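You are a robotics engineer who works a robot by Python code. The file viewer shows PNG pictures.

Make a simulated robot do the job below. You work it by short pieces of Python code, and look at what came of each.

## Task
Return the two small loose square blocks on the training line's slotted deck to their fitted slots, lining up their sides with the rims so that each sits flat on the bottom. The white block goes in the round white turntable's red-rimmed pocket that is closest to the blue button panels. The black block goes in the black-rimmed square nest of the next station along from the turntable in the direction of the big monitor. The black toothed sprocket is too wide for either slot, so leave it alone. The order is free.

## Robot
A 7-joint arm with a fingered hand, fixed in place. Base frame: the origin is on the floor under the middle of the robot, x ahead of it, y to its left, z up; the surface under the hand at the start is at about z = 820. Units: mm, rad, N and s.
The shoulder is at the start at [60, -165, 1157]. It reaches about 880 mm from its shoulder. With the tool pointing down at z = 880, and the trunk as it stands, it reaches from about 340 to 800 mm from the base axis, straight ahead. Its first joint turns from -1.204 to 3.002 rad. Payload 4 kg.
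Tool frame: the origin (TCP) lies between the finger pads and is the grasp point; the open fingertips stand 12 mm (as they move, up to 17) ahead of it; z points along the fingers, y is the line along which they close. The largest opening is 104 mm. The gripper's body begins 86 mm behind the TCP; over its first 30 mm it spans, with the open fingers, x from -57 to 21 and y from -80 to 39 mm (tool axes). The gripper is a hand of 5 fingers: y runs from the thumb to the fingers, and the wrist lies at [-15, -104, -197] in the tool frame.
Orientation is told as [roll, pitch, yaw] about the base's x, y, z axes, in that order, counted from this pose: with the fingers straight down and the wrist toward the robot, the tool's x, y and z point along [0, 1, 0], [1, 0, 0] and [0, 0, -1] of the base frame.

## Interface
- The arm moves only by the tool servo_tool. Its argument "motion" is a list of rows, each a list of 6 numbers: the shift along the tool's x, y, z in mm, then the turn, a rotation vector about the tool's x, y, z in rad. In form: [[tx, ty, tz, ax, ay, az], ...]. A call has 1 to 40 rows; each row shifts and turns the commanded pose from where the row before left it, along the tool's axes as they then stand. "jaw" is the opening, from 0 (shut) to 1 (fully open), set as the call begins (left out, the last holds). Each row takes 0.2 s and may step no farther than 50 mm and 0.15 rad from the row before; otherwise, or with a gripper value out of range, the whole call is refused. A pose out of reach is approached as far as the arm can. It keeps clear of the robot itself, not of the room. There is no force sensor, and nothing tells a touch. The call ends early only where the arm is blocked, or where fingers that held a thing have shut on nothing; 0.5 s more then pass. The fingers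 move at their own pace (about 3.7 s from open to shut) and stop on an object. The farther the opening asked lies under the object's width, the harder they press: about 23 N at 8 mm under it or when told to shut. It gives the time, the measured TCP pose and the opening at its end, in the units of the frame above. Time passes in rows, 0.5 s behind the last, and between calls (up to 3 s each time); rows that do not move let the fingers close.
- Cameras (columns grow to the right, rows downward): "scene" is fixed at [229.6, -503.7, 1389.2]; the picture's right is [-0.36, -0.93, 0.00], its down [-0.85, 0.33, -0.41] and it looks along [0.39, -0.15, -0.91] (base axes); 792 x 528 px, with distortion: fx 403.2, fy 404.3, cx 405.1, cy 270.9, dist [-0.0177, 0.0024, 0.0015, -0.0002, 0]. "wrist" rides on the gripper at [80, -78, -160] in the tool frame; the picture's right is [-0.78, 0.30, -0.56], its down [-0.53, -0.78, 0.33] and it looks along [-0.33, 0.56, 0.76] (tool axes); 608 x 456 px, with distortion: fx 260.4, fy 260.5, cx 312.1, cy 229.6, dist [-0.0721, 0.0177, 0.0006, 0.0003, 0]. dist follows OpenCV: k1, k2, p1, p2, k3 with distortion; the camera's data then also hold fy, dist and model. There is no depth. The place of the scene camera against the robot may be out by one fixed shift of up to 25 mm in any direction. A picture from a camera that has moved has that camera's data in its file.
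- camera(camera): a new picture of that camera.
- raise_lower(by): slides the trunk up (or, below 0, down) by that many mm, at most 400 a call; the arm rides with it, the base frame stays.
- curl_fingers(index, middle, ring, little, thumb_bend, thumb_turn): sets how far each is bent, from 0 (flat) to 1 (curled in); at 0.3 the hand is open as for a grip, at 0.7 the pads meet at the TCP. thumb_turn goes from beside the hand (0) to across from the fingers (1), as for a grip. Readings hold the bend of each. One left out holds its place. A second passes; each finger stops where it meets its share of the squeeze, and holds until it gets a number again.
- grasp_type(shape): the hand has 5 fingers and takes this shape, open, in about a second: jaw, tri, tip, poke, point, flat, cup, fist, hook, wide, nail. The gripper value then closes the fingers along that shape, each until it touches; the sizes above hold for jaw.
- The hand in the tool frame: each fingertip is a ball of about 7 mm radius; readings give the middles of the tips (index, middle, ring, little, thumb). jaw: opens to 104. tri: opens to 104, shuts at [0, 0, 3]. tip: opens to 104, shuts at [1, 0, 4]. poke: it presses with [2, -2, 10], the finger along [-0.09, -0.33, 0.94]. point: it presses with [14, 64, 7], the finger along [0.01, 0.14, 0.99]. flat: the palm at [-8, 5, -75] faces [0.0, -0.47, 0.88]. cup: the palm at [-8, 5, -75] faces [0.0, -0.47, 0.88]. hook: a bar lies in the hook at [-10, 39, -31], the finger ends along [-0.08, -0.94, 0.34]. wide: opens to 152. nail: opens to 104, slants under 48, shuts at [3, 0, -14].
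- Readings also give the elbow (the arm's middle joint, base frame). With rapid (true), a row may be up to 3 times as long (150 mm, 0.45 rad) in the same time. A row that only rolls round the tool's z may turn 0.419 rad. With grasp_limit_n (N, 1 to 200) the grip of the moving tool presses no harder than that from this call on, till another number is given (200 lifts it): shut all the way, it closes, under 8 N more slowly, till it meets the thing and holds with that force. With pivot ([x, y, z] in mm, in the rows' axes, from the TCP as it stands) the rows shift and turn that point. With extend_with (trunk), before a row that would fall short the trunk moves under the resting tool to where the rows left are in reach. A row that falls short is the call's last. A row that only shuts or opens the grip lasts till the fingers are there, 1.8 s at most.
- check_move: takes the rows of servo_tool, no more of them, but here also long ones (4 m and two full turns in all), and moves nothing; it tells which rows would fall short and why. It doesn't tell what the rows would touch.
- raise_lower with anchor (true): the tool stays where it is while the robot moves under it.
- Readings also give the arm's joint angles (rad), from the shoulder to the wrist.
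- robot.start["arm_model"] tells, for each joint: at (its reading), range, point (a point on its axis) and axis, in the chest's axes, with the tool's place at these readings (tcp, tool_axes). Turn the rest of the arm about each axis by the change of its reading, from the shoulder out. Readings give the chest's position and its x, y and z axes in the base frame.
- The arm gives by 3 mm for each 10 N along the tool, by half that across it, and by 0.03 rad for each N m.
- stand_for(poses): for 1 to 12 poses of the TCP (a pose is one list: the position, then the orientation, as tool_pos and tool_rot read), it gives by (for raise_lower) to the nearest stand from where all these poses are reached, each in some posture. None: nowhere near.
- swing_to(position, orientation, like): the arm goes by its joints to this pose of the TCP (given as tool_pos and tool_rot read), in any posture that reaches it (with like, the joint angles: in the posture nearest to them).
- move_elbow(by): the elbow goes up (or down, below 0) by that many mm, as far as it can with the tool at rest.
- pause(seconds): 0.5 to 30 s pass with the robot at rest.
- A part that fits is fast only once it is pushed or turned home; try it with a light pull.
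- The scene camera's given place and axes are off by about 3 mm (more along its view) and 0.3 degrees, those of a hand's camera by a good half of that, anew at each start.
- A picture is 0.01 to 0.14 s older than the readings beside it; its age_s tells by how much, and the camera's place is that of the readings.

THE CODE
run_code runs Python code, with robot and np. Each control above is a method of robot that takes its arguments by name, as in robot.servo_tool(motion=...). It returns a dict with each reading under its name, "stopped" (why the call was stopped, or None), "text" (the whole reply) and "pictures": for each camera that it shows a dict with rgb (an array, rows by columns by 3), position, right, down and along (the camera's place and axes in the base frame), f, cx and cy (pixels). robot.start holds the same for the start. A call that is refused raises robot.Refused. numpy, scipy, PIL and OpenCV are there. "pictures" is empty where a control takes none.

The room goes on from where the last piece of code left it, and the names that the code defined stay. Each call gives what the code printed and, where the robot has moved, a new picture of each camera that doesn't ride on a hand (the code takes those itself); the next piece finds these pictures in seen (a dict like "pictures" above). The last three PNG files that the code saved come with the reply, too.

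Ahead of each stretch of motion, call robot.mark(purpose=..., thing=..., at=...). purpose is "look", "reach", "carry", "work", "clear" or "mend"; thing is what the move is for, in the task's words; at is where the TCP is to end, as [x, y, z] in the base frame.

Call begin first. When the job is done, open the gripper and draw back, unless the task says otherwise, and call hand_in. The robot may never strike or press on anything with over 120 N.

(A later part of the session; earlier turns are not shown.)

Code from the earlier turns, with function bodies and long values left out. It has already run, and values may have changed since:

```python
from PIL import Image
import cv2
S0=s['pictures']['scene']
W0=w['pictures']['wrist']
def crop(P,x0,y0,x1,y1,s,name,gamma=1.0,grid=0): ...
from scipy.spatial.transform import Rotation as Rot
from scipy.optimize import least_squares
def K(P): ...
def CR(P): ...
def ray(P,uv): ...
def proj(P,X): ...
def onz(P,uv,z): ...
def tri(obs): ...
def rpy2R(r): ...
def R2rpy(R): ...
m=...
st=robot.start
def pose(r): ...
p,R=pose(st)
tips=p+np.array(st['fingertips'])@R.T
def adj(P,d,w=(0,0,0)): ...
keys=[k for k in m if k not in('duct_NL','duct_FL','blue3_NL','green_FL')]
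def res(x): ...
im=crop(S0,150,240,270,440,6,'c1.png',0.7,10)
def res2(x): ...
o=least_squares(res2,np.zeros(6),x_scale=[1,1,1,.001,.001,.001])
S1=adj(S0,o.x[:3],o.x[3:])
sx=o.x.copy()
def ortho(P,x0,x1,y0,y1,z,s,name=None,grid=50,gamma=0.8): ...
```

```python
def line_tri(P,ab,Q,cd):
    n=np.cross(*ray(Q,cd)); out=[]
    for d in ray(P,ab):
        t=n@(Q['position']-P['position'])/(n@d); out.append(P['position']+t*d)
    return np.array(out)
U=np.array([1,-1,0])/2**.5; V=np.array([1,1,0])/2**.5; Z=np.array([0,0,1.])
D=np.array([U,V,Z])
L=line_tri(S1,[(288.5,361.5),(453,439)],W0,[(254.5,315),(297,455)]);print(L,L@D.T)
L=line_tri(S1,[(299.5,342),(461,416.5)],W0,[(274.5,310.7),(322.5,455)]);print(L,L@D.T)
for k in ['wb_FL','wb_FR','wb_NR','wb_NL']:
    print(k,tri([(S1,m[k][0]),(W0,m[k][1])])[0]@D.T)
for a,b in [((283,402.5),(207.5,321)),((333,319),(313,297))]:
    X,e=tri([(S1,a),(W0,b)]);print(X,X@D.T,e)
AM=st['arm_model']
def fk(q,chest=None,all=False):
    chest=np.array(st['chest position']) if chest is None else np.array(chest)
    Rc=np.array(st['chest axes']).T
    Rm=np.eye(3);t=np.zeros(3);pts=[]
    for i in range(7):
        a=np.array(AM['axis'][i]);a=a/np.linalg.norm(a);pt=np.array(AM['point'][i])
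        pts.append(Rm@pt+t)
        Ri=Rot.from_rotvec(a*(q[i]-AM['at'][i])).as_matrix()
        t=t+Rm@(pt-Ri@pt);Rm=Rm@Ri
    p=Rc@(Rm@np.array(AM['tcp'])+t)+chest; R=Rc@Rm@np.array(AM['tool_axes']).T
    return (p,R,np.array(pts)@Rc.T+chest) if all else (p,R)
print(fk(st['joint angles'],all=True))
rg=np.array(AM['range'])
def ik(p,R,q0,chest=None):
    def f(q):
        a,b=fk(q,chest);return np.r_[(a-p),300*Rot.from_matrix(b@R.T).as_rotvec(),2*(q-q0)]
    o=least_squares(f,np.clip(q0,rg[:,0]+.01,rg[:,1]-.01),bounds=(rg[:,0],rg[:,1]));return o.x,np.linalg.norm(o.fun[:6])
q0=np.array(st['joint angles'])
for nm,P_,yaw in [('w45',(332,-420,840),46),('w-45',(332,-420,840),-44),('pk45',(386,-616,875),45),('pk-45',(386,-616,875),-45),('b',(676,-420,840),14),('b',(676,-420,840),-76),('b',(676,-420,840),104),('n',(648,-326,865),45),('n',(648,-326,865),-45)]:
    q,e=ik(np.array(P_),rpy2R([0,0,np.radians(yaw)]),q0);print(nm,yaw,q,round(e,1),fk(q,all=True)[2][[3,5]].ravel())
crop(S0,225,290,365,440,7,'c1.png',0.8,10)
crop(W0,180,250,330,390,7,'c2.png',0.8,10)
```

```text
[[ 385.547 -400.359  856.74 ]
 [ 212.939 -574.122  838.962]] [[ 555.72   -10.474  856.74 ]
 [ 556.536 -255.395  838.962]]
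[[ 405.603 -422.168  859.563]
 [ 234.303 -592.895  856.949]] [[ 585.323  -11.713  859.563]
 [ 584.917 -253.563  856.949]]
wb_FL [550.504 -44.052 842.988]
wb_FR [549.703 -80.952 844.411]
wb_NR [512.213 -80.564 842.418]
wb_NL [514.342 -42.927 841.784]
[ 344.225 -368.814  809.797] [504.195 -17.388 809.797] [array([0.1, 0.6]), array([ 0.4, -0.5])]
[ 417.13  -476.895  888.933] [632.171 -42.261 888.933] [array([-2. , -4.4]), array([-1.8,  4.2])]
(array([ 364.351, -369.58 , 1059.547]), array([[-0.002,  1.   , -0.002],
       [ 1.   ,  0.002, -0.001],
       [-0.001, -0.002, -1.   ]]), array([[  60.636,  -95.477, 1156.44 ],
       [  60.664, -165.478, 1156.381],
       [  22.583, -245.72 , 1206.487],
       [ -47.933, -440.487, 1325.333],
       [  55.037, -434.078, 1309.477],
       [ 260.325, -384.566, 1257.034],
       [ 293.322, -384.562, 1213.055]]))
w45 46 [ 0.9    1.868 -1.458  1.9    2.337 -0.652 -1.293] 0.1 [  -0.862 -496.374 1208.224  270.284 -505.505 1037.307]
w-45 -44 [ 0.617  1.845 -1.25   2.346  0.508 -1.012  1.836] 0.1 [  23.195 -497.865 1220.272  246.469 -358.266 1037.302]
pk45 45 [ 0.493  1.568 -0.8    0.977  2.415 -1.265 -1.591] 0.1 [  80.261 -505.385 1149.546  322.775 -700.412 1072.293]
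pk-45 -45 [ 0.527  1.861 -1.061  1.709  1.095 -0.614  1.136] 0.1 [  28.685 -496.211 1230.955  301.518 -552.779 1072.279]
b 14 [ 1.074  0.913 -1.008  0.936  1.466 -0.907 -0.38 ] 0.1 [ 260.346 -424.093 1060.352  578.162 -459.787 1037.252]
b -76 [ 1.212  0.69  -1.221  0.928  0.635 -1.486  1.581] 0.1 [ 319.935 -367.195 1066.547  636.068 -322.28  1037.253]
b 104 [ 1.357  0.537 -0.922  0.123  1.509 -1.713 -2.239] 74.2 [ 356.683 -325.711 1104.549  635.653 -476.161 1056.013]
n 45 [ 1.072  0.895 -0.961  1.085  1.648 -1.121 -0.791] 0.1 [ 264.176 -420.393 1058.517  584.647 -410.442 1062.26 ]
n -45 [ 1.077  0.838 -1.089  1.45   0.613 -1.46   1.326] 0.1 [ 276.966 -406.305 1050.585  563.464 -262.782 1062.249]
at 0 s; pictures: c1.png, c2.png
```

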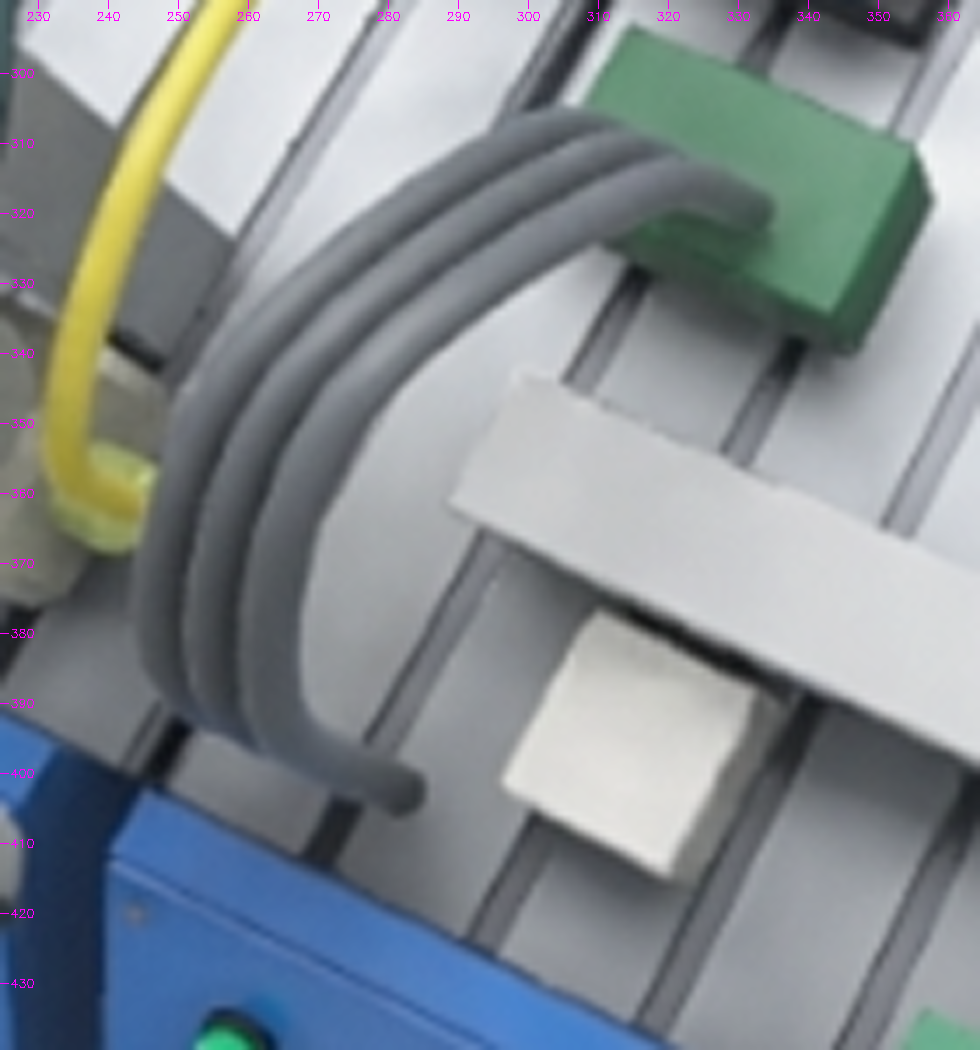

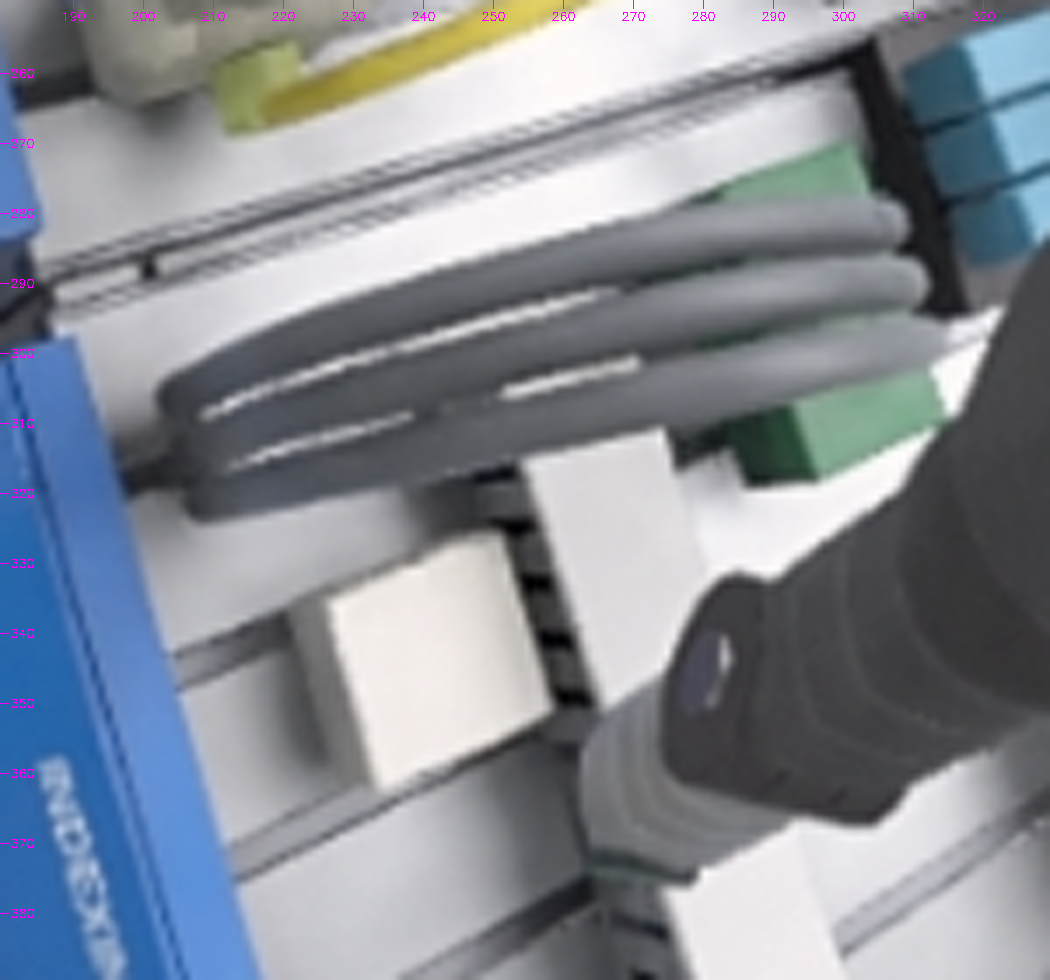

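```python
cs=[(283,402.5),(275,400),(268,396),(264,390),(263,380),(263.5,370),(266,360),(271,350),(278,341),(290,331),(300,324),(310,318),(320,315),(328,317),(333,320)]
A=onz(S1,cs[0],821);B=onz(S1,cs[-1],852);print(A@D.T,B@D.T)
n=np.cross(B-A,Z);cab=np.array([S1['position']+d*(n@(A-S1['position']))/(n@d) for d in ray(S1,cs)])
print(np.c_[cab@D.T,proj(W0,cab)])
def ori(yaw,tx=0,ty=0):
    return rpy2R([0,0,np.radians(yaw)])@Rot.from_euler('y',ty,degrees=True).as_matrix()@Rot.from_euler('x',tx,degrees=True).as_matrix()
cur=robot.start
def rows_from(poses,p=None,R=None):
    if p is None: p,R=pose(cur)
    rows=[]
    for a,b in poses:
        rows.append(list(map(float,np.r_[R.T@(a-p),Rot.from_matrix(R.T@b).as_rotvec()])));p,R=a,b
    return rows
from scipy.interpolate import PchipInterpolator
def path(way,step=30,astep=0.10,p=None,R=None,ease=True):
    if p is None: p,R=pose(cur)
    Ps=[p]+[np.array(w[0],float) for w in way];Rs=[R]+[w[1] for w in way]
    d=[max(np.linalg.norm(Ps[i+1]-Ps[i])/step,Rot.from_matrix(Rs[i].T@Rs[i+1]).magnitude()/astep,1e-3) for i in range(len(way))]
    t=np.r_[0,np.cumsum(d)]
    f=PchipInterpolator(t,np.c_[np.array(Ps),[Rot.from_matrix(r@R.T).as_rotvec() for r in Rs]])
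    n=max(1,int(np.ceil(t[-1]*(1.15 if ease else 1))));s=np.arange(1,n+1)/n
    if ease: s=0.5*s+0.5*(3*s*s-2*s**3)
    return [(x[:3],Rot.from_rotvec(x[3:]).as_matrix()@R) for x in f(s*t[-1])]
Rl=ori(50,-27);print(Rl)
pl=np.array([531,-85,1000])@D
q,e=ik(pl,Rl,q0);print(pl,q,e,fk(q,all=True)[2])
rows=rows_from(path([(pl,Rl)]));print(len(rows),robot.check_move(motion=rows)['text'])
```

```text
[505.082 -20.332 821.   ] [634.148 -37.452 852.   ]
[[505.082 -20.332 821.    210.959 321.861]
 [504.268 -20.224 857.454 217.206 320.565]
 [505.615 -20.403 890.083 225.514 318.779]
 [510.186 -21.009 914.94  235.841 316.466]
 [519.67  -22.267 937.615 250.996 312.961]
 [529.269 -23.54  955.05  265.594 309.529]
 [539.482 -24.895 966.895 279.155 306.277]
 [550.912 -26.411 972.629 291.16  303.327]
 [562.853 -27.995 971.959 300.251 301.024]
 [579.764 -30.238 960.902 307.471 299.084]
 [593.781 -32.097 948.489 311.336 297.992]
 [608.058 -33.991 933.119 313.673 297.275]
 [621.315 -35.749 909.762 311.951 297.548]
 [629.706 -36.862 878.359 304.945 299.132]
 [634.148 -37.452 852.    298.469 300.624]]
[[-0.766  0.573  0.292]
 [ 0.643  0.683  0.348]
 [ 0.     0.454 -0.891]]
[ 315.37  -435.578 1000.   ] [ 1.543  2.084 -1.642  1.783  2.682 -1.173 -1.481] 0.07073862664027525 [[  60.636  -95.477 1156.44 ]
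 [  60.71  -165.478 1156.403]
 [  10.669 -254.322 1157.843]
 [ -88.758 -471.448 1159.164]
 [   2.647 -520.858 1149.208]
 [ 209.494 -585.093 1128.391]
 [ 241.252 -547.244 1104.269]]
12 every row is in reach
fingertips at the last pose, as now bent (base frame): [[344.0, -390.0, 1024.0], [358.0, -400.0, 1023.0], [370.0, -412.0, 1027.0], [375.0, -429.0, 1043.0], [282.0, -474.0, 971.0]]
at 0 s; pictures: scene
```

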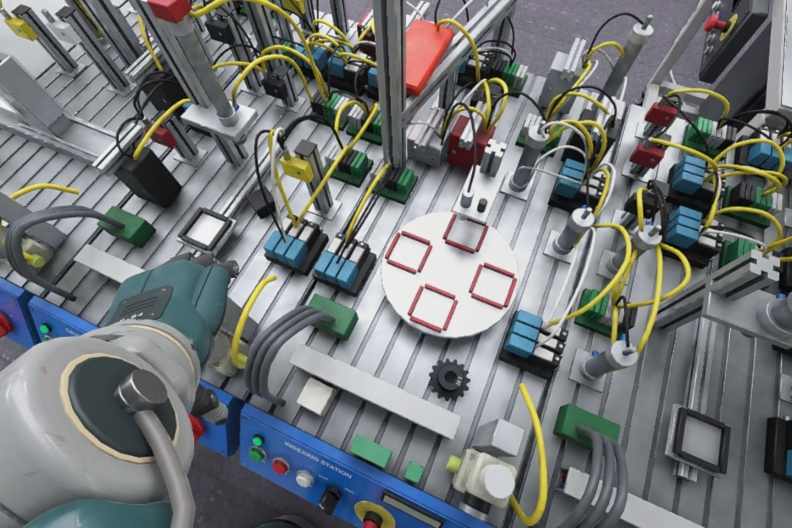

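```python
PICS={}
def show(r):
    p,R=pose(r);print('t',r['time_s'],'stopped',r['stopped'],'pos',p,'deck',D@p,'rpy',np.degrees(r['tool_rot']),'open',r['opening'],'bend',r['bend'],'\n tips',r['fingertips'],'\n q',r['joint angles'],'elbow',r['elbow'],'chest',r['chest position'])
def go(way,step=30,astep=0.10,ease=True,**kw):
    global cur
    cur=robot.servo_tool(motion=rows_from(path(way,step,astep,ease=ease)),**kw);show(cur);return cur
def snap(n):
    s=robot.camera(camera='scene');w=robot.camera(camera='wrist')
    S=adj(s['pictures']['scene'],sx[:3],sx[3:6]);W=w['pictures']['wrist'];PICS[n]=(S,W,w)
    Image.fromarray(W['rgb']).resize((1216,912),Image.LANCZOS).save('w.png');return S,W
pl=np.array([531,-105,1025])@D
robot.mark(purpose='reach',thing='white block',at=pl.tolist())
cur=robot.grasp_type(shape='tri');show(cur)
go([(pl,ori(50,-25))],jaw=0.54)
S2,W2=snap(2)
```

```text
t 0.9 stopped None pos [ 363.4 -372.8 1058.8] deck [ 520.572   -6.647 1058.8  ] rpy [0.229 0.    0.172] open 102.2 bend [0.31, 0.3, 0.92, 0.92, 0.3, 0.97] 
 tips [[7.3, 58.2, 3.3], [-9.9, 59.0, 4.2], [-25.5, -8.6, -49.9], [-35.8, -9.5, -55.7], [-0.4, -58.9, 1.9]] 
 q [0.653, 2.238, -0.653, 2.279, 1.824, -0.707, 0.354] elbow [-47.1, -437.6, 1327.8] chest [1.1, -4.7, 1156.5]
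t 4.0 stopped None pos [ 300.3 -449.5 1024.9] deck [ 530.189 -105.5   1024.9  ] rpy [  0.    -25.153  50.019] open 55.2 bend [0.49, 0.49, 0.95, 0.96, 0.5, 1.0] 
 tips [[9.2, 35.5, 3.4], [-9.2, 35.4, 4.1], [-25.1, -6.9, -54.7], [-36.1, -7.8, -61.9], [0.1, -36.0, 2.6]] 
 q [1.566, 2.112, -1.553, 1.777, 2.625, -1.257, -1.386] elbow [-100.1, -465.4, 1156.8] chest [-0.4, -6.0, 1155.4]
at 4 s; pictures: scene, w.png
```

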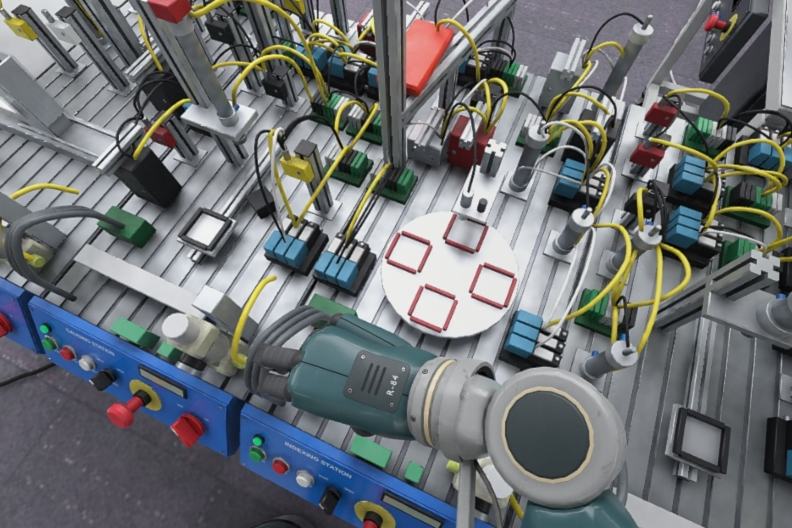

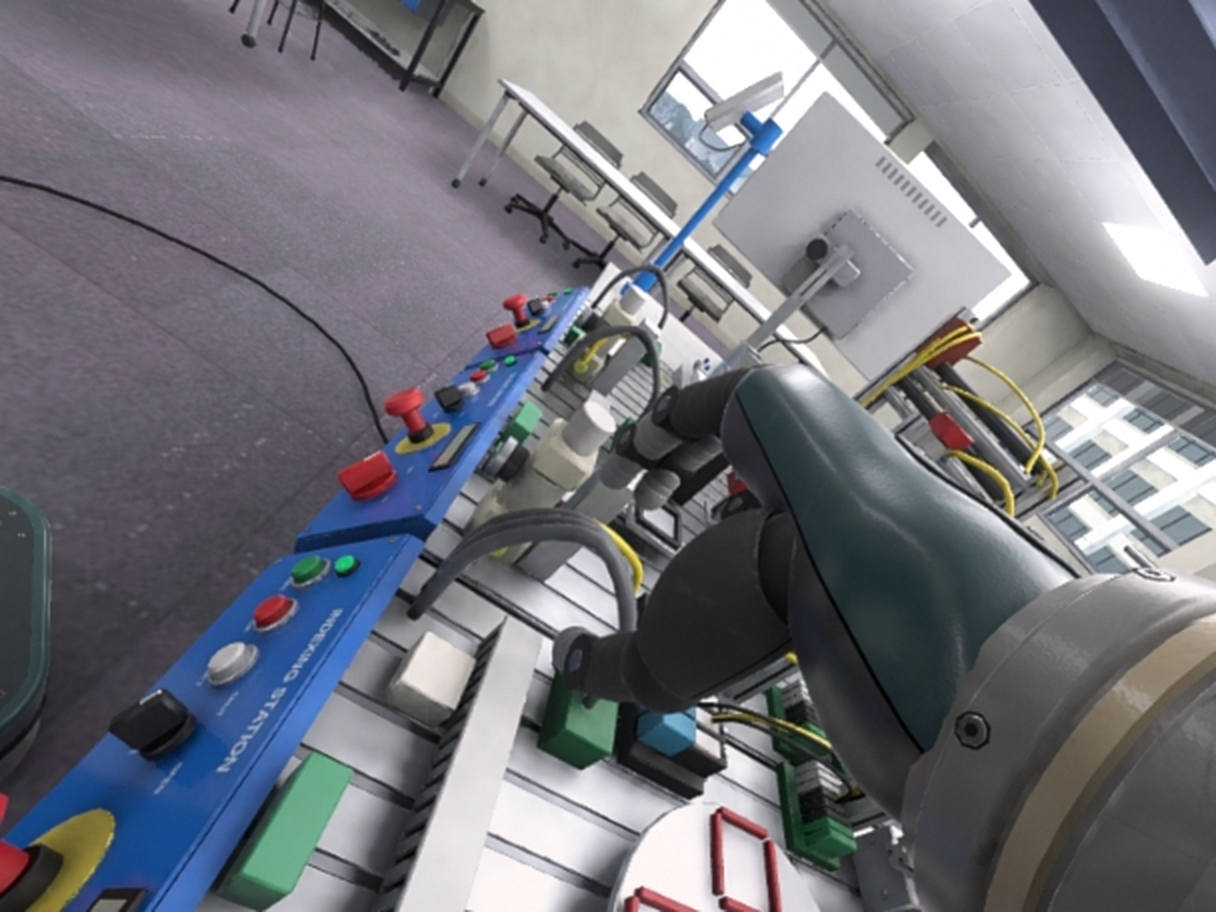

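```python
crop(W2,170,240,330,400,7,'c1.png',0.9,10)
crop(W2,260,330,440,456,7,'c2.png',1,10)
crop(W2,90,180,250,340,7,'c3.png',0.9,10)
for k in ['wb_FL','wb_FR','wb_NR','wb_NL','pk_NL','green_FL']:
    print(k,proj(W2,tri([(S1,m[k][0]),(W0,m[k][1])])[0]))
print(proj(W2,cab))
```

```text
wb_FL [236.553 331.737]
wb_FR [226.116 357.023]
wb_NR [197.335 342.309]
wb_NL [212.161 317.541]
pk_NL [316.605 450.621]
green_FL [174.222 388.64 ]
[[206.453 308.136]
 [217.94  294.137]
 [230.741 281.266]
 [243.795 272.424]
 [260.259 266.664]
 [275.287 263.26 ]
 [288.506 262.952]
 [299.571 266.502]
 [307.449 273.586]
 [312.732 288.169]
 [315.133 301.056]
 [316.011 314.543]
 [312.189 329.587]
 [302.101 343.855]
 [292.911 353.698]]
at 4 s; pictures: c1.png, c2.png, c3.png
```

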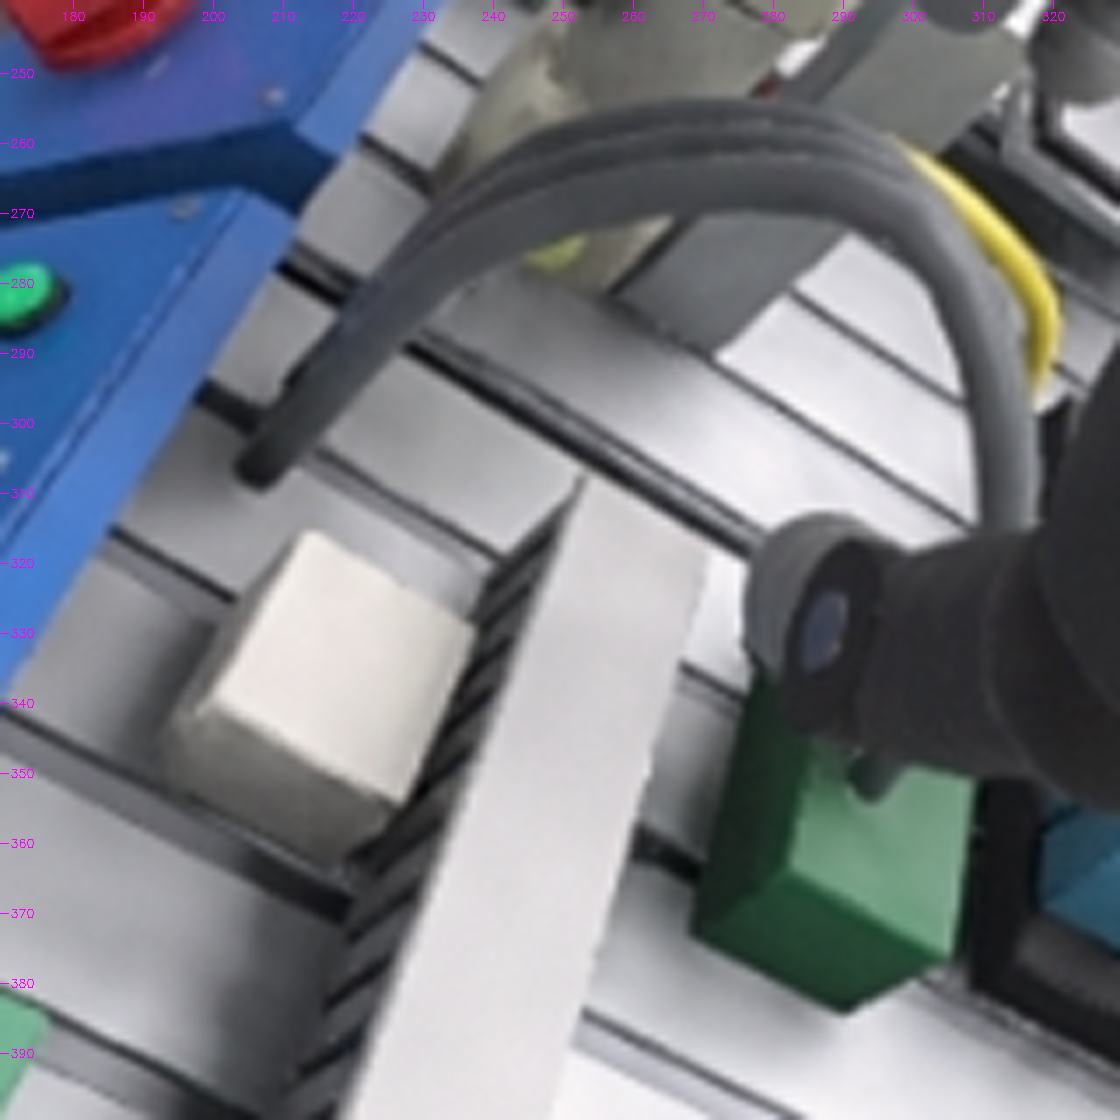

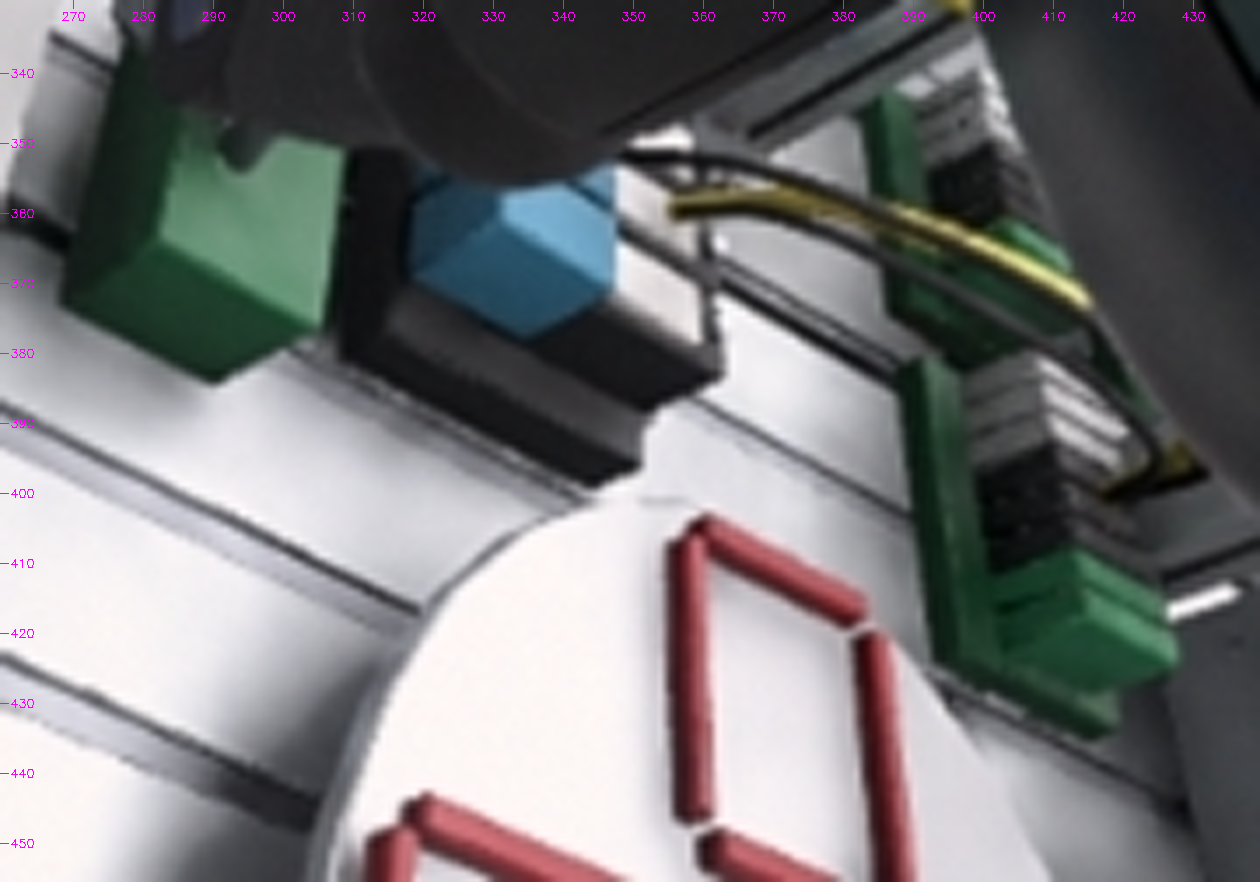

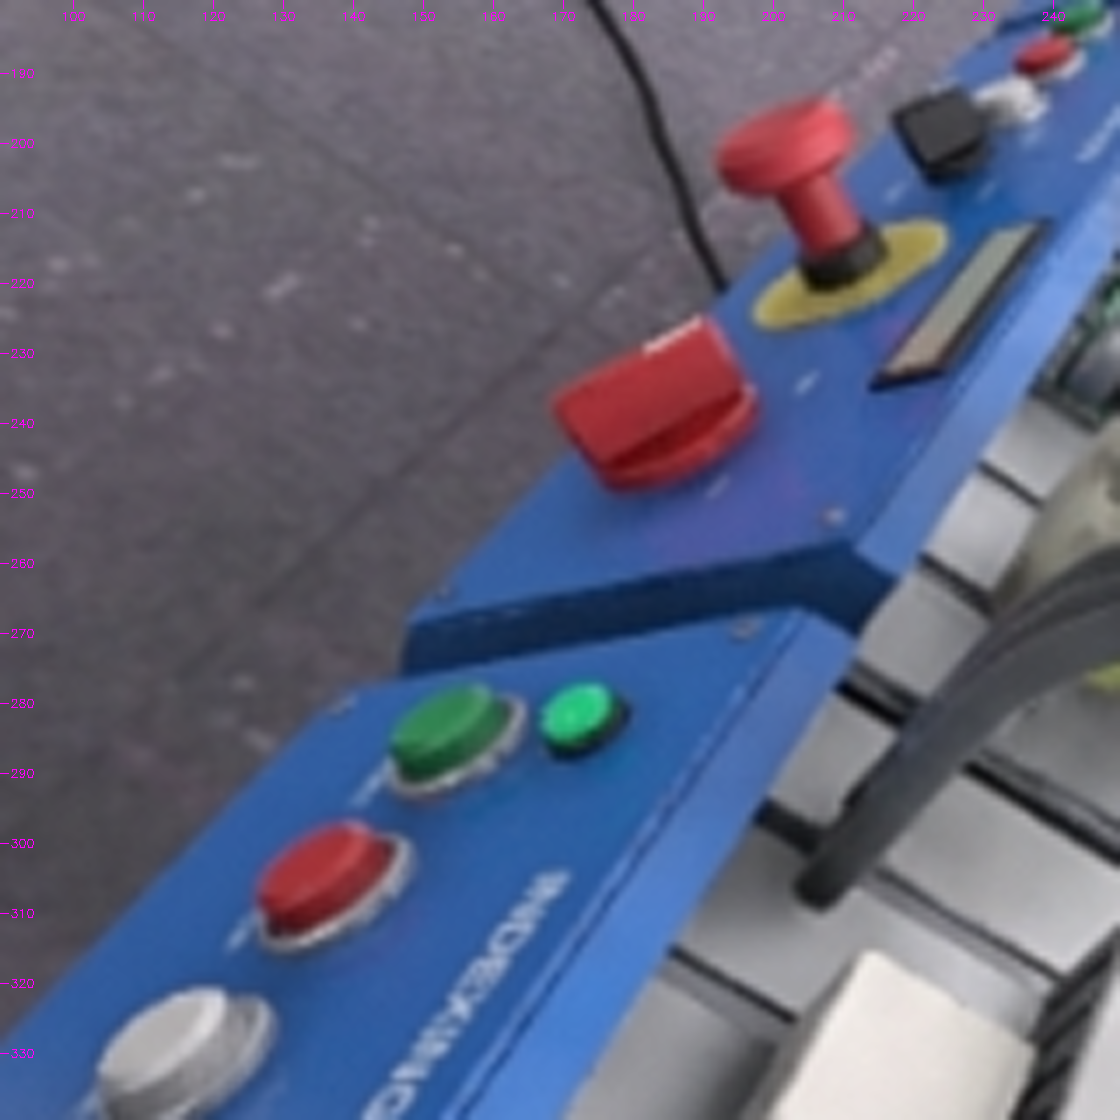

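```python
def cen(P,uv,r,fn):
    x,y=int(round(uv[0])),int(round(uv[1]));a=P['rgb'][y-r:y+r+1,x-r:x+r+1].astype(float)
    w=fn(a);w=np.clip((w-0.6*w.max())/(0.2*w.max()),0,1);yy,xx=np.mgrid[y-r:y+r+1,x-r:x+r+1]
    return (float((w*xx).sum()/w.sum()),float((w*yy).sum()/w.sum()))
gl=lambda a:a[...,1]-0.7*a[...,0]
OBS={k:{'S':m[k][0],0:m[k][1]} for k in keys+['green_FL']}
for k,uv in {'wb_FL':(237.5,329.5),'wb_FR':(227,355),'wb_NR':(198.7,340),'wb_NL':(213,314.8),'pk_NL':(317.7,447.5),'green_FL':(176.8,385.2)}.items(): OBS[k][2]=uv
OBS['lamp']={'S':cen(S0,(258,440),7,gl),0:cen(W0,(166,333),7,gl),2:cen(W2,(172,281),7,gl)}
OBS['lamp2']={'S':cen(S2,(45,328),6,gl),0:cen(W0,(110,88),6,gl),2:cen(W2,(255,180),4,gl)}
OBS['duct_NL']={'S':(288.5,361.5),2:(253.2,307.3)}
OBS['duct_FL']={'S':(299.5,342),2:(270.7,318.5)}
OBS['gr_NR']={'S':(342.7,334.3),0:(292.5,307.3),2:(282,364.3)}
OBS['gr_FR']={'S':(355,310.5),0:(314.8,308.7),2:(305.5,376.7)}
OBS['gr_NRb']={'S':(346.7,340),2:(268.3,372.7)}
OBS['gr_FRb']={'S':(357.8,318),2:(290,384.3)}
OBS['screw']={'S':(243.8,419.8),2:(195.7,269.3)}
OBS['blue2_NR']={'S':(344.7,281.5),2:(330.7,360.3)}
del OBS['gr_NR'][0]
WV={0:W0,2:W2}; WP={0:pose(st),2:pose(PICS[2][2])}
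def wadj(W,R,xw,xn=np.zeros(6)): return adj(W,R@xw[:3]+xn[:3],R@xw[3:6]+xn[3:])
def fproj(P,X):
    Y=(np.atleast_2d(X)-P['position'])@CR(P); n=Y[:,:2]/Y[:,2:]; r2=(n**2).sum(1); k1,k2,p1,p2,_=P['dist'];f=1+k1*r2+k2*r2**2
    return np.c_[(n[:,0]*f+2*p1*n[:,0]*n[:,1]+p2*(r2+2*n[:,0]**2))*P['f']+P['cx'],(n[:,1]*f+p1*(r2+2*n[:,1]**2)+2*p2*n[:,0]*n[:,1])*P['fy']+P['cy']]
def BA(verbose=True):
    global CAM,PTS,sx,wx
    ids=list(WV);ks=list(OBS);nc=12+6*len(ids)
    def cams(x):
        C={'S':adj(S0,x[:3],x[3:6])}
        for j,i in enumerate(ids): C[i]=wadj(WV[i],WP[i][1],x[6:12],x[12+6*j:18+6*j])
        return C
    x0=np.zeros(nc);x0[:6]=sx;C=cams(x0)
    X0=np.array([tri([(C[c],uv) for c,uv in OBS[k].items()])[0] for k in ks])
    idx={c:[i for i,k in enumerate(ks) if c in OBS[k]] for c in C};uv={c:np.array([OBS[ks[i]][c] for i in idx[c]]) for c in C}
    sig=np.r_[[14]*3,[.004]*3,[1.5]*3,[.0025]*3,([.4]*3+[.0015]*3)*len(ids)]
    def f(x):
        C=cams(x);X=x[nc:].reshape(-1,3)
        return np.concatenate([((fproj(C[c],X[idx[c]])-uv[c])/.4).ravel() for c in C]+[x[:nc]/sig])
    o=least_squares(f,np.r_[x0,X0.ravel()],x_scale=np.r_[sig,np.ones(X0.size)],loss='soft_l1',f_scale=2)
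    CAM=cams(o.x);PTS=dict(zip(ks,o.x[nc:].reshape(-1,3)));sx=o.x[:6];wx=o.x[6:12]
    print('cost',o.cost,'\n',o.x[:nc].reshape(-1,6)*[1,1,1,1e3,1e3,1e3])
    if verbose:
        for k in ks: print(k,PTS[k].round(1),(D@PTS[k]).round(1),round(max(np.linalg.norm(proj(CAM[c],PTS[k])-u) for c,u in OBS[k].items()),1))
BA()
```

```text
Traceback (most recent call last):
  File "code11", line 20, in <module>
    WV={0:W0,2:W2}; WP={0:pose(st),2:pose(PICS[2][2])}
                                     ~~~~^^^^^^^^^^^^
  File "code5", line 3, in pose
    def pose(r): return np.array(r['tool_pos'],float),rpy2R(r['tool_rot'])
                                 ~^^^^^^^^^^^^
KeyError: 'tool_pos'
at 4 s; pictures: none, as the robot has not moved
```

```python
WV={0:W0,2:W2}; WP={0:pose(st),2:pose(cur)}
def wadj(W,R,xw,xn=np.zeros(6)): return adj(W,R@xw[:3]+xn[:3],R@xw[3:6]+xn[3:])
def fproj(P,X):
    Y=(np.atleast_2d(X)-P['position'])@CR(P); n=Y[:,:2]/Y[:,2:]; r2=(n**2).sum(1); k1,k2,p1,p2,_=P['dist'];f=1+k1*r2+k2*r2**2
    return np.c_[(n[:,0]*f+2*p1*n[:,0]*n[:,1]+p2*(r2+2*n[:,0]**2))*P['f']+P['cx'],(n[:,1]*f+p1*(r2+2*n[:,1]**2)+2*p2*n[:,0]*n[:,1])*P['fy']+P['cy']]
def BA(verbose=True):
    global CAM,PTS,sx,wx
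    ids=list(WV);ks=list(OBS);nc=12+6*len(ids)
    def cams(x):
        C={'S':adj(S0,x[:3],x[3:6])}
        for j,i in enumerate(ids): C[i]=wadj(WV[i],WP[i][1],x[6:12],x[12+6*j:18+6*j])
        return C
    x0=np.zeros(nc);x0[:6]=sx;C=cams(x0)
    X0=np.array([tri([(C[c],uv) for c,uv in OBS[k].items()])[0] for k in ks])
    idx={c:[i for i,k in enumerate(ks) if c in OBS[k]] for c in C};uv={c:np.array([OBS[ks[i]][c] for i in idx[c]]) for c in C}
    sig=np.r_[[14]*3,[.004]*3,[1.5]*3,[.0025]*3,([.4]*3+[.0015]*3)*len(ids)]
    def f(x):
        C=cams(x);X=x[nc:].reshape(-1,3)
        return np.concatenate([((fproj(C[c],X[idx[c]])-uv[c])/.4).ravel() for c in C if idx[c]]+[x[:nc]/sig])
    o=least_squares(f,np.r_[x0,X0.ravel()],x_scale=np.r_[sig,np.ones(X0.size)],loss='soft_l1',f_scale=2)
    CAM=cams(o.x);PTS=dict(zip(ks,o.x[nc:].reshape(-1,3)));sx=o.x[:6];wx=o.x[6:12]
    print('cost',o.cost,'\n',o.x[:nc].reshape(-1,6)*[1,1,1,1e3,1e3,1e3])
    if verbose:
        for k in ks: print(k,PTS[k].round(1),(D@PTS[k]).round(1),round(max(np.linalg.norm(proj(CAM[c],PTS[k])-u) for c,u in OBS[k].items()),1))
BA()
def snap(n):
    s=robot.camera(camera='scene');w=robot.camera(camera='wrist')
    S=adj(s['pictures']['scene'],sx[:3],sx[3:6]);W=w['pictures']['wrist'];PICS[n]=(S,W,cur);WV[n]=W;WP[n]=pose(cur)
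    CAM[n]=wadj(W,WP[n][1],wx)
    Image.fromarray(W['rgb']).resize((1216,912),Image.LANCZOS).save('w.png');return S,CAM[n]
PICS[2]=(S2,W2,cur)
crop(S2,230,300,430,460,6,'c1.png',0.6,10)
crop(W2,280,170,400,280,9,'c2.png',0.6,10)
p,R=pose(cur);tp=p+np.array(cur['fingertips'])@R.T;print(proj(CAM['S'],tp),proj(CAM[2],tp))
```

```text
cost 16.753101262400712 
 [[-9.083 -2.377 22.36  -0.416  1.066 -1.433]
 [-0.1    0.319  0.311 -0.137 -0.464 -1.005]
 [ 0.031 -0.076  0.1   -0.367 -0.14   0.319]
 [-0.024  0.078 -0.114  0.037  0.183  0.118]]
wb_FL [ 357.6 -419.2  847.8] [549.2 -43.6 847.8] 0.2
wb_FR [ 331.4 -444.6  848.4] [548.7 -80.  848.4] 0.2
wb_NR [ 305.5 -418.1  846.9] [511.6 -79.6 846.9] 0.6
wb_NL [ 332.9 -393.   847. ] [513.3 -42.5 847. ] 0.5
pk_NR [ 348.2 -611.8  863.8] [ 678.8 -186.3  863.8] 0.0
pk_FR [ 385.7 -648.5  863.4] [ 731.3 -185.8  863.4] 0.2
pk_NL [ 384.9 -576.6  862.9] [ 679.9 -135.6  862.9] 0.2
pk2_NL [ 385.4 -672.5  861.4] [ 748.1 -203.   861.4] 0.0
pk2_FL [ 421.6 -708.9  862.4] [ 799.4 -203.2  862.4] 0.4
pk2_FR [ 386.  -745.2  862.2] [ 799.9 -254.   862.2] 0.1
spr [ 289.1 -600.2  843.7] [ 628.8 -220.   843.7] 0.1
bb_1 [ 684.3 -396.7  847.5] [764.4 203.3 847.5] 0.4
bb_2 [ 652.  -407.7  844.9] [749.3 172.7 844.9] 0.5
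bb_3 [ 657.7 -440.6  849.6] [776.6 153.6 849.6] 0.1
bb_4 [ 692.7 -430.8  849.7] [794.4 185.2 849.7] 0.1
bb_2b [ 650.  -407.4  822.7] [747.7 171.5 822.7] 0.1
nest_NL [ 642.9 -282.5  855.7] [654.4 254.8 855.7] 0.1
nest_NR [ 601.2 -325.7  852.3] [655.4 194.9 852.3] 0.0
nest_FR [ 640.2 -367.8  855.7] [712.8 192.6 855.7] 0.9
nest_FL [ 685.7 -325.9  854.4] [715.3 254.4 854.4] 0.1
blue_NL [ 562.5 -408.5  872.6] [686.6 108.9 872.6] 0.0
blue_NR [ 526.  -444.4  872.1] [686.2  57.7 872.1] 0.0
green_FL [ 264.6 -457.4  860.6] [ 510.5 -136.3  860.6] 0.5
lamp [ 306.8 -325.7  824. ] [447.3 -13.3 824. ] 0.2
lamp2 [576.3 -56.2 825.4] [447.2 367.7 825.4] 0.1
duct_NL [ 384.7 -399.2  860. ] [554.3 -10.3 860. ] 0.0
duct_FL [ 405.9 -420.3  858.9] [584.2 -10.2 858.9] 0.2
gr_NR [ 396.8 -480.   852.4] [620.  -58.9 852.4] 0.5
gr_FR [ 423.6 -507.5  853.6] [658.4 -59.3 853.6] 0.5
gr_NRb [ 396.1 -480.3  821.4] [619.7 -59.6 821.4] 0.3
gr_FRb [ 423.1 -506.6  820. ] [657.4 -59.1 820. ] 0.2
screw [ 336.8 -318.9  837.4] [463.6  12.7 837.4] 0.3
blue2_NR [ 465.6 -506.5  869.6] [687.4 -29.  869.6] 0.0
[[276.458 385.517]
 [285.346 366.188]
 [350.612 364.517]
 [358.989 351.964]
 [350.852 403.821]] [[308.187 235.733]
 [325.088 247.811]
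 [385.515 291.955]
 [407.335 299.773]
 [286.942 327.54 ]]
at 4 s; pictures: c1.png, c2.png
```

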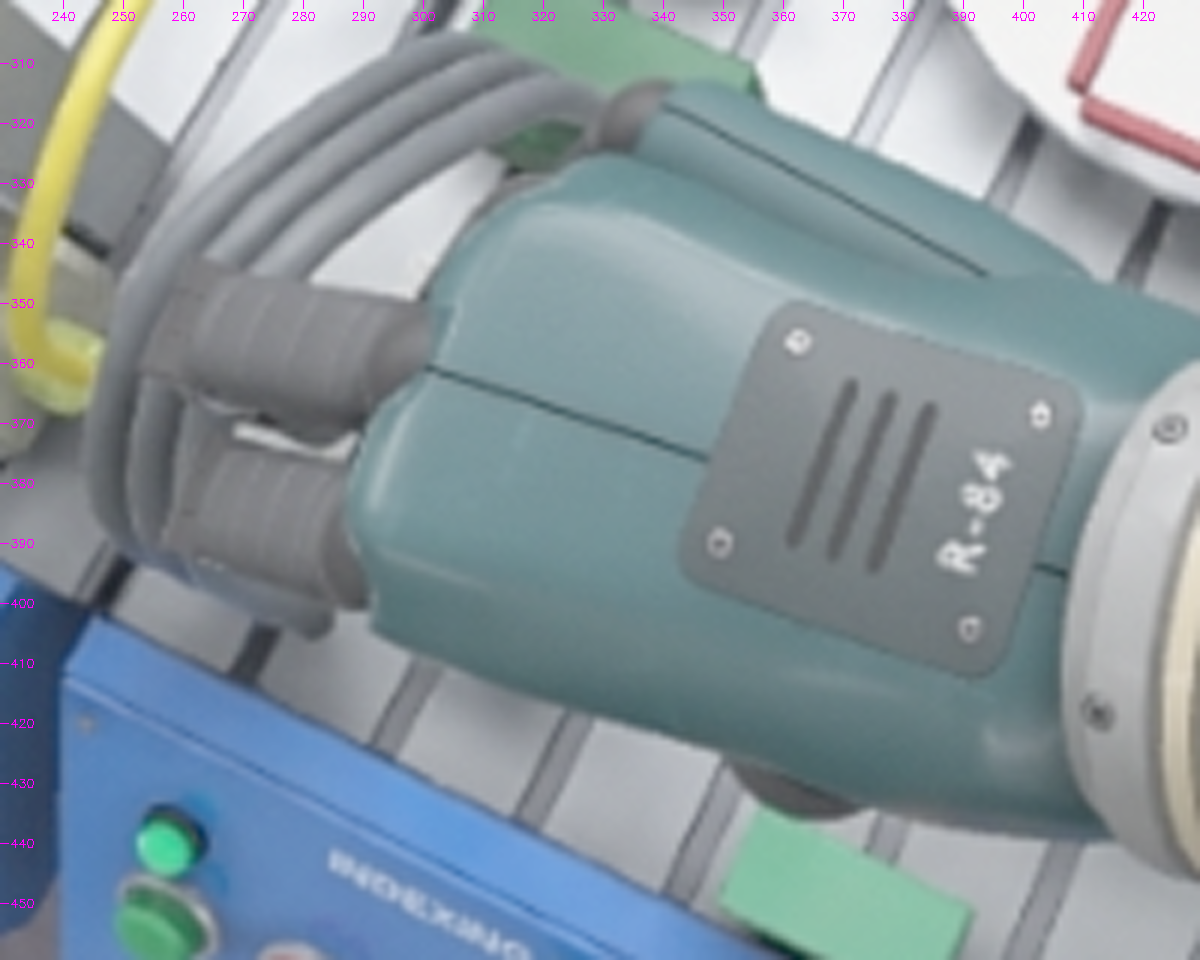

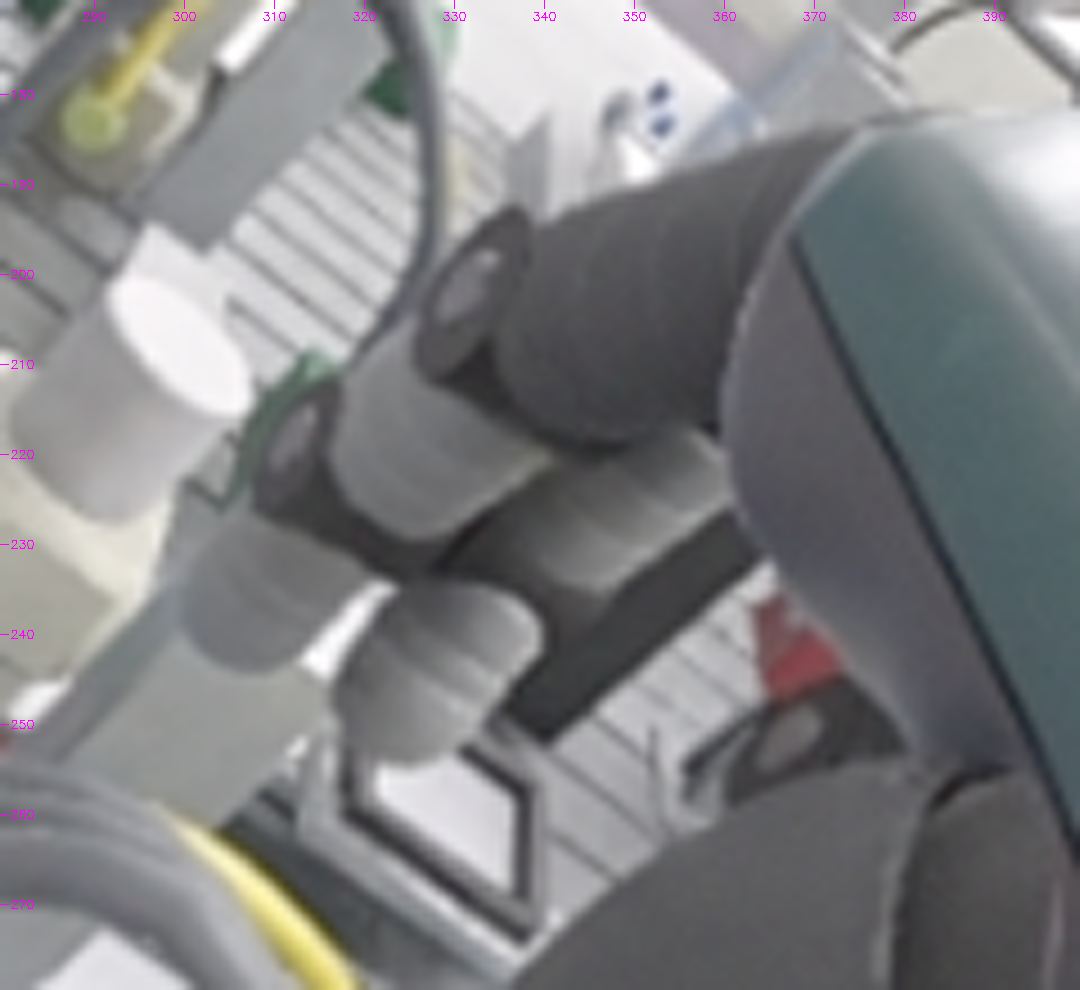

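```python
def toolpt(n,uv,x):
    p,R=WP[n];o=R.T@(CAM[n]['position']-p);d=R.T@ray(CAM[n],uv);return o+d*(x-o[0])/d[0]
print('DIP',toolpt(2,(311,218),18.5),'PIP',toolpt(2,(331,201),21),'thumbIP',toolpt(2,(287,330),11))
print('open DIP',toolpt(0,(321,209),17),'PIP',toolpt(0,(335,202),20))
p,R=WP[2]
for a,b in [((264,393.5),(331,201))]:
    X,e=tri([(CAM['S'],a),(CAM[2],b)]);print(R.T@(X-p),e)
# cable from scene + W2
cw=np.array([(206,307),(212,298.5),(220,288),(228,279),(237,273),(247,269),(260,266.3),(275,265),(288,266),(297,270),(304,277),(309,287),(312,298),(313,313)],float)
t=np.linspace(0,len(cw)-1,300);cwd=PchipInterpolator(np.arange(len(cw)),cw)(t)
cab=[]
for a in cs[:12]:
    best=None
    for b in cwd:
        X,e=tri([(CAM['S'],a),(CAM[2],b)]);s=np.linalg.norm(proj(CAM[2],X)-b)+0.05*abs((D@X)[1]+27)
        if best is None or s<best[0]:best=(s,X)
    cab.append(best[1]);print(D@best[1],round(best[0],2),proj(CAM[0],best[1]))
cab=np.array(cab)
```

```text
DIP [ 18.5    40.531 -11.053] PIP [ 21.     40.23  -39.061] thumbIP [ 11.    -42.995 -20.827]
open DIP [ 17.     47.203 -16.659] PIP [ 20.     38.356 -40.958]
[ 19.076  45.691 -33.697] [array([ 0.7, -0.7]), array([-0.6, -0.8])]
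[504.072 -18.919 821.018] 0.64 [209.525 321.397]
[503.023 -13.201 839.855] 0.69 [210.928 316.826]
[505.138 -32.383 927.562] 0.31 [237.96  327.892]
[509.041 -22.996 923.269] 0.24 [237.39  318.387]
[518.206 -19.891 934.191] 0.38 [247.56  311.923]
[527.974 -18.592 945.092] 0.46 [258.949 306.726]
[538.358 -19.248 955.408] 0.42 [271.395 303.029]
[549.76  -21.307 962.753] 0.34 [283.932 300.533]
[561.774 -23.244 963.057] 0.26 [293.578 298.558]
[578.544 -26.994 955.739] 0.05 [303.046 297.689]
[592.555 -29.109 944.125] 0.14 [307.526 296.816]
[606.21  -30.827 929.619] 0.78 [310.017 296.127]
at 4 s; pictures: none, as the robot has not moved
```

```python
def chain(pts,n=6):
    pts=np.array(pts,float);return np.concatenate([np.linspace(pts[i],pts[i+1],n) for i in range(len(pts)-1)])
def hand(op):
    h=op/2+7.8;e=h-35.5
    return {'idx':chain([(9.2,h,3.5,7),(10.5,41+.6*e,-12,8.5),(12,43+.15*e,-38,9.5),(12,26,-80,12),(8,-40,-125,15)]),
     'mid':chain([(-9.2,h,4,7),(-9.2,45+.6*e,-11,8.5),(-9.2,49+.15*e,-39,9.5),(-9,28,-80,12),(-10,-40,-130,20)]),
     'ring':chain([(-25,-7,-55,7),(-26,-8,-38,8),(-27,15,-34,9),(-28,24,-80,12),(-25,-40,-130,20)]),
     'lit':chain([(-36,-8,-62,7),(-39,-10,-47,8),(-43,8,-45,9),(-47,14,-82,11),(-42,-40,-120,15)]),
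     'th':chain([(0,-h,2.6,8),(0,-43-.5*e,-21,11),(0,-42,-55,15),(0,-35,-95,20)]),
     'wr':chain([(-15,-55,-135,38),(-15,-104,-197,45)]),
     'cam':chain([(80,-78,-160,22),(20,-110,-200,15)])}
cab0=np.array([S1['position']+d*(n@(A-S1['position']))/(n@d) for d in ray(S1,cs)])
CAB=chain(np.c_[cab0,np.full(len(cab0),5.5)],8)
def dsph(H,O): return (np.linalg.norm(H[:,None,:3]-O[None,:,:3],axis=2)-H[:,None,3]-O[None,:,3]).min()
def dbox(H,lo,hi):
    X=H[:,:3]@D.T;return (np.linalg.norm(np.maximum(0,np.maximum(np.array(lo)-X,X-np.array(hi))),axis=1)-H[:,3]).min()
def Hw(p,R,op):
    H=np.concatenate(list(hand(op).values()));return np.c_[p+H[:,:3]@R.T,H[:,3]]
dk=lambda *a:np.array(a,float)@D
way=[(dk(531,-76,930),ori(44,-22,0)),(dk(531,-65,872),ori(43.5,-15,2)),(dk(531,-61.8,852),ori(43.5,-8,3)),(dk(531,-61.6,842),ori(43.5,-6,3))]
print(D@way[-1][1])
for p,R in path(way,step=10):
    H=Hw(p,R,50);print((D@p).round(1),'cable %.1f duct %.1f block %.1f'%(dsph(H,CAB),dbox(H,(554.3,-255,820),(584,-10,860)),dbox(H,(512,-80,820),(549,-43,847.5))))
print(robot.check_move(motion=rows_from(path(way,step=20)))['text'])
```

```text
[[-0.998  0.032 -0.049]
 [ 0.026  0.994  0.106]
 [ 0.052  0.104 -0.993]]
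[ 530.3 -103.7 1020.3] cable 62.4 duct 137.7 block 157.0
[ 530.3 -101.6 1014.8] cable 56.8 duct 132.2 block 151.1
[ 530.4  -99.2 1008.3] cable 50.4 duct 125.9 block 144.3
[ 530.5  -96.6 1001. ] cable 43.4 duct 118.8 block 136.6
[530.6 -93.9 993. ] cable 36.0 duct 111.1 block 128.2
[530.7 -91.  984.3] cable 28.6 duct 102.7 block 119.2
[530.8 -88.1 975.1] cable 21.8 duct 94.0 block 109.8
[530.8 -85.3 965.4] cable 16.2 duct 84.8 block 99.9
[530.9 -82.4 955.5] cable 10.7 duct 75.5 block 89.8
[530.9 -79.7 945.2] cable 5.2 duct 66.0 block 79.6
[531.  -77.2 934.9] cable 3.1 duct 56.6 block 69.3
[531.  -74.8 924.5] cable 2.2 duct 47.4 block 59.0
[531.  -72.6 914.2] cable 1.1 duct 38.6 block 49.1
[531.  -70.6 904. ] cable 1.1 duct 30.7 block 39.5
[531.  -68.8 894. ] cable 1.7 duct 24.1 block 30.6
[531.  -67.1 884.5] cable 0.6 duct 19.3 block 22.5
[531.  -65.6 875.5] cable -0.4 duct 16.8 block 15.4
[531.  -64.1 867.2] cable -0.1 duct 9.9 block 10.0
[531.  -62.6 859.6] cable 0.0 duct 6.2 block 6.8
[531.  -61.8 852.8] cable 0.7 duct 5.0 block 5.9
[531.  -61.7 846.9] cable 1.4 duct 3.9 block 5.9
[531.  -61.6 842. ] cable 2.0 duct 3.5 block 5.9
every row is in reach
fingertips at the last pose, as now bent (base frame): [[352.0, -389.0, 843.0], [365.0, -402.0, 842.0], [343.0, -448.0, 896.0], [349.0, -457.0, 902.0], [307.0, -444.0, 836.0]]
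at 4 s; pictures: scene
```

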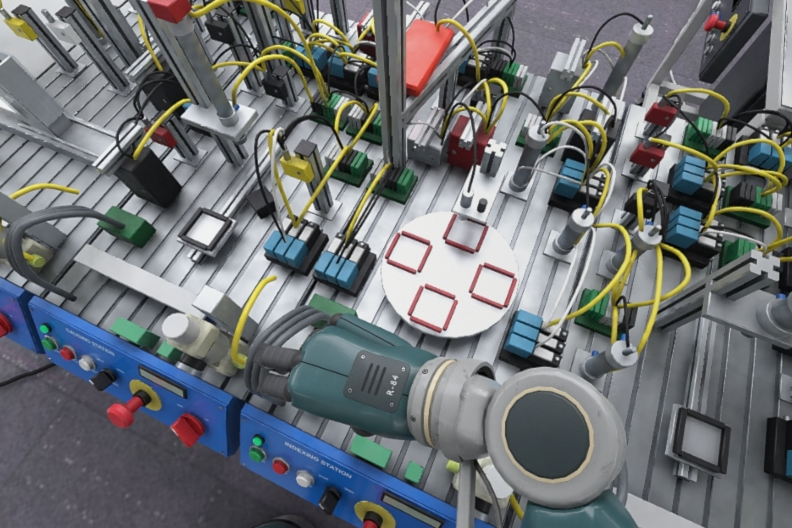

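```python
robot.mark(purpose='reach',thing='white block',at=dk(531.3,-62,842).tolist())
go([(dk(531,-90,935),ori(45,-22,0)),(dk(531,-73,877),ori(43.5,-16,2))],step=25,jaw=0.485)
S3,W3=snap(3)
def overlay(P,box,s,name,polys=(),pts=(),gamma=0.9):
    im=crop(P,*box,s,name,gamma,10);f=lambda q:(int(round((q[0]-box[0]+.5)*s)),int(round((q[1]-box[1]+.5)*s)))
    for pl_ in polys:
        q=fproj(P,np.array(pl_))
        for i in range(len(q)): cv2.line(im,f(q[i]),f(q[(i+1)%len(q)]),(0,255,0),1,cv2.LINE_AA)
    for X in pts: cv2.circle(im,f(fproj(P,X)[0]),3,(0,255,255),1)
    Image.fromarray(im).save(name);return im
wb=np.array([PTS[k] for k in ['wb_FL','wb_FR','wb_NR','wb_NL']])
def tipsw(r=None):
    r=r or cur;p,R=pose(r);return p+np.array(r['fingertips'])@R.T
_=overlay(W3,(200,180,380,360),6,'c1.png',[wb],tipsw())
```

```text
t 6.3 stopped None pos [ 324.9 -425.1  877.5] deck [530.33  -70.852 877.5  ] rpy [  1.719 -15.986  43.029] open 50.0 bend [0.51, 0.51, 0.95, 0.96, 0.51, 1.0] 
 tips [[8.8, 32.3, 3.9], [-8.6, 32.2, 3.6], [-25.1, -6.9, -54.7], [-36.7, -8.7, -61.9], [0.0, -33.7, 3.3]] 
 q [1.518, 2.004, -1.901, 1.852, 2.505, -0.836, -1.464] elbow [-67.5, -482.9, 1158.7] chest [-0.1, -6.0, 1155.4]
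at 6 s; pictures: scene, w.png, c1.png
```

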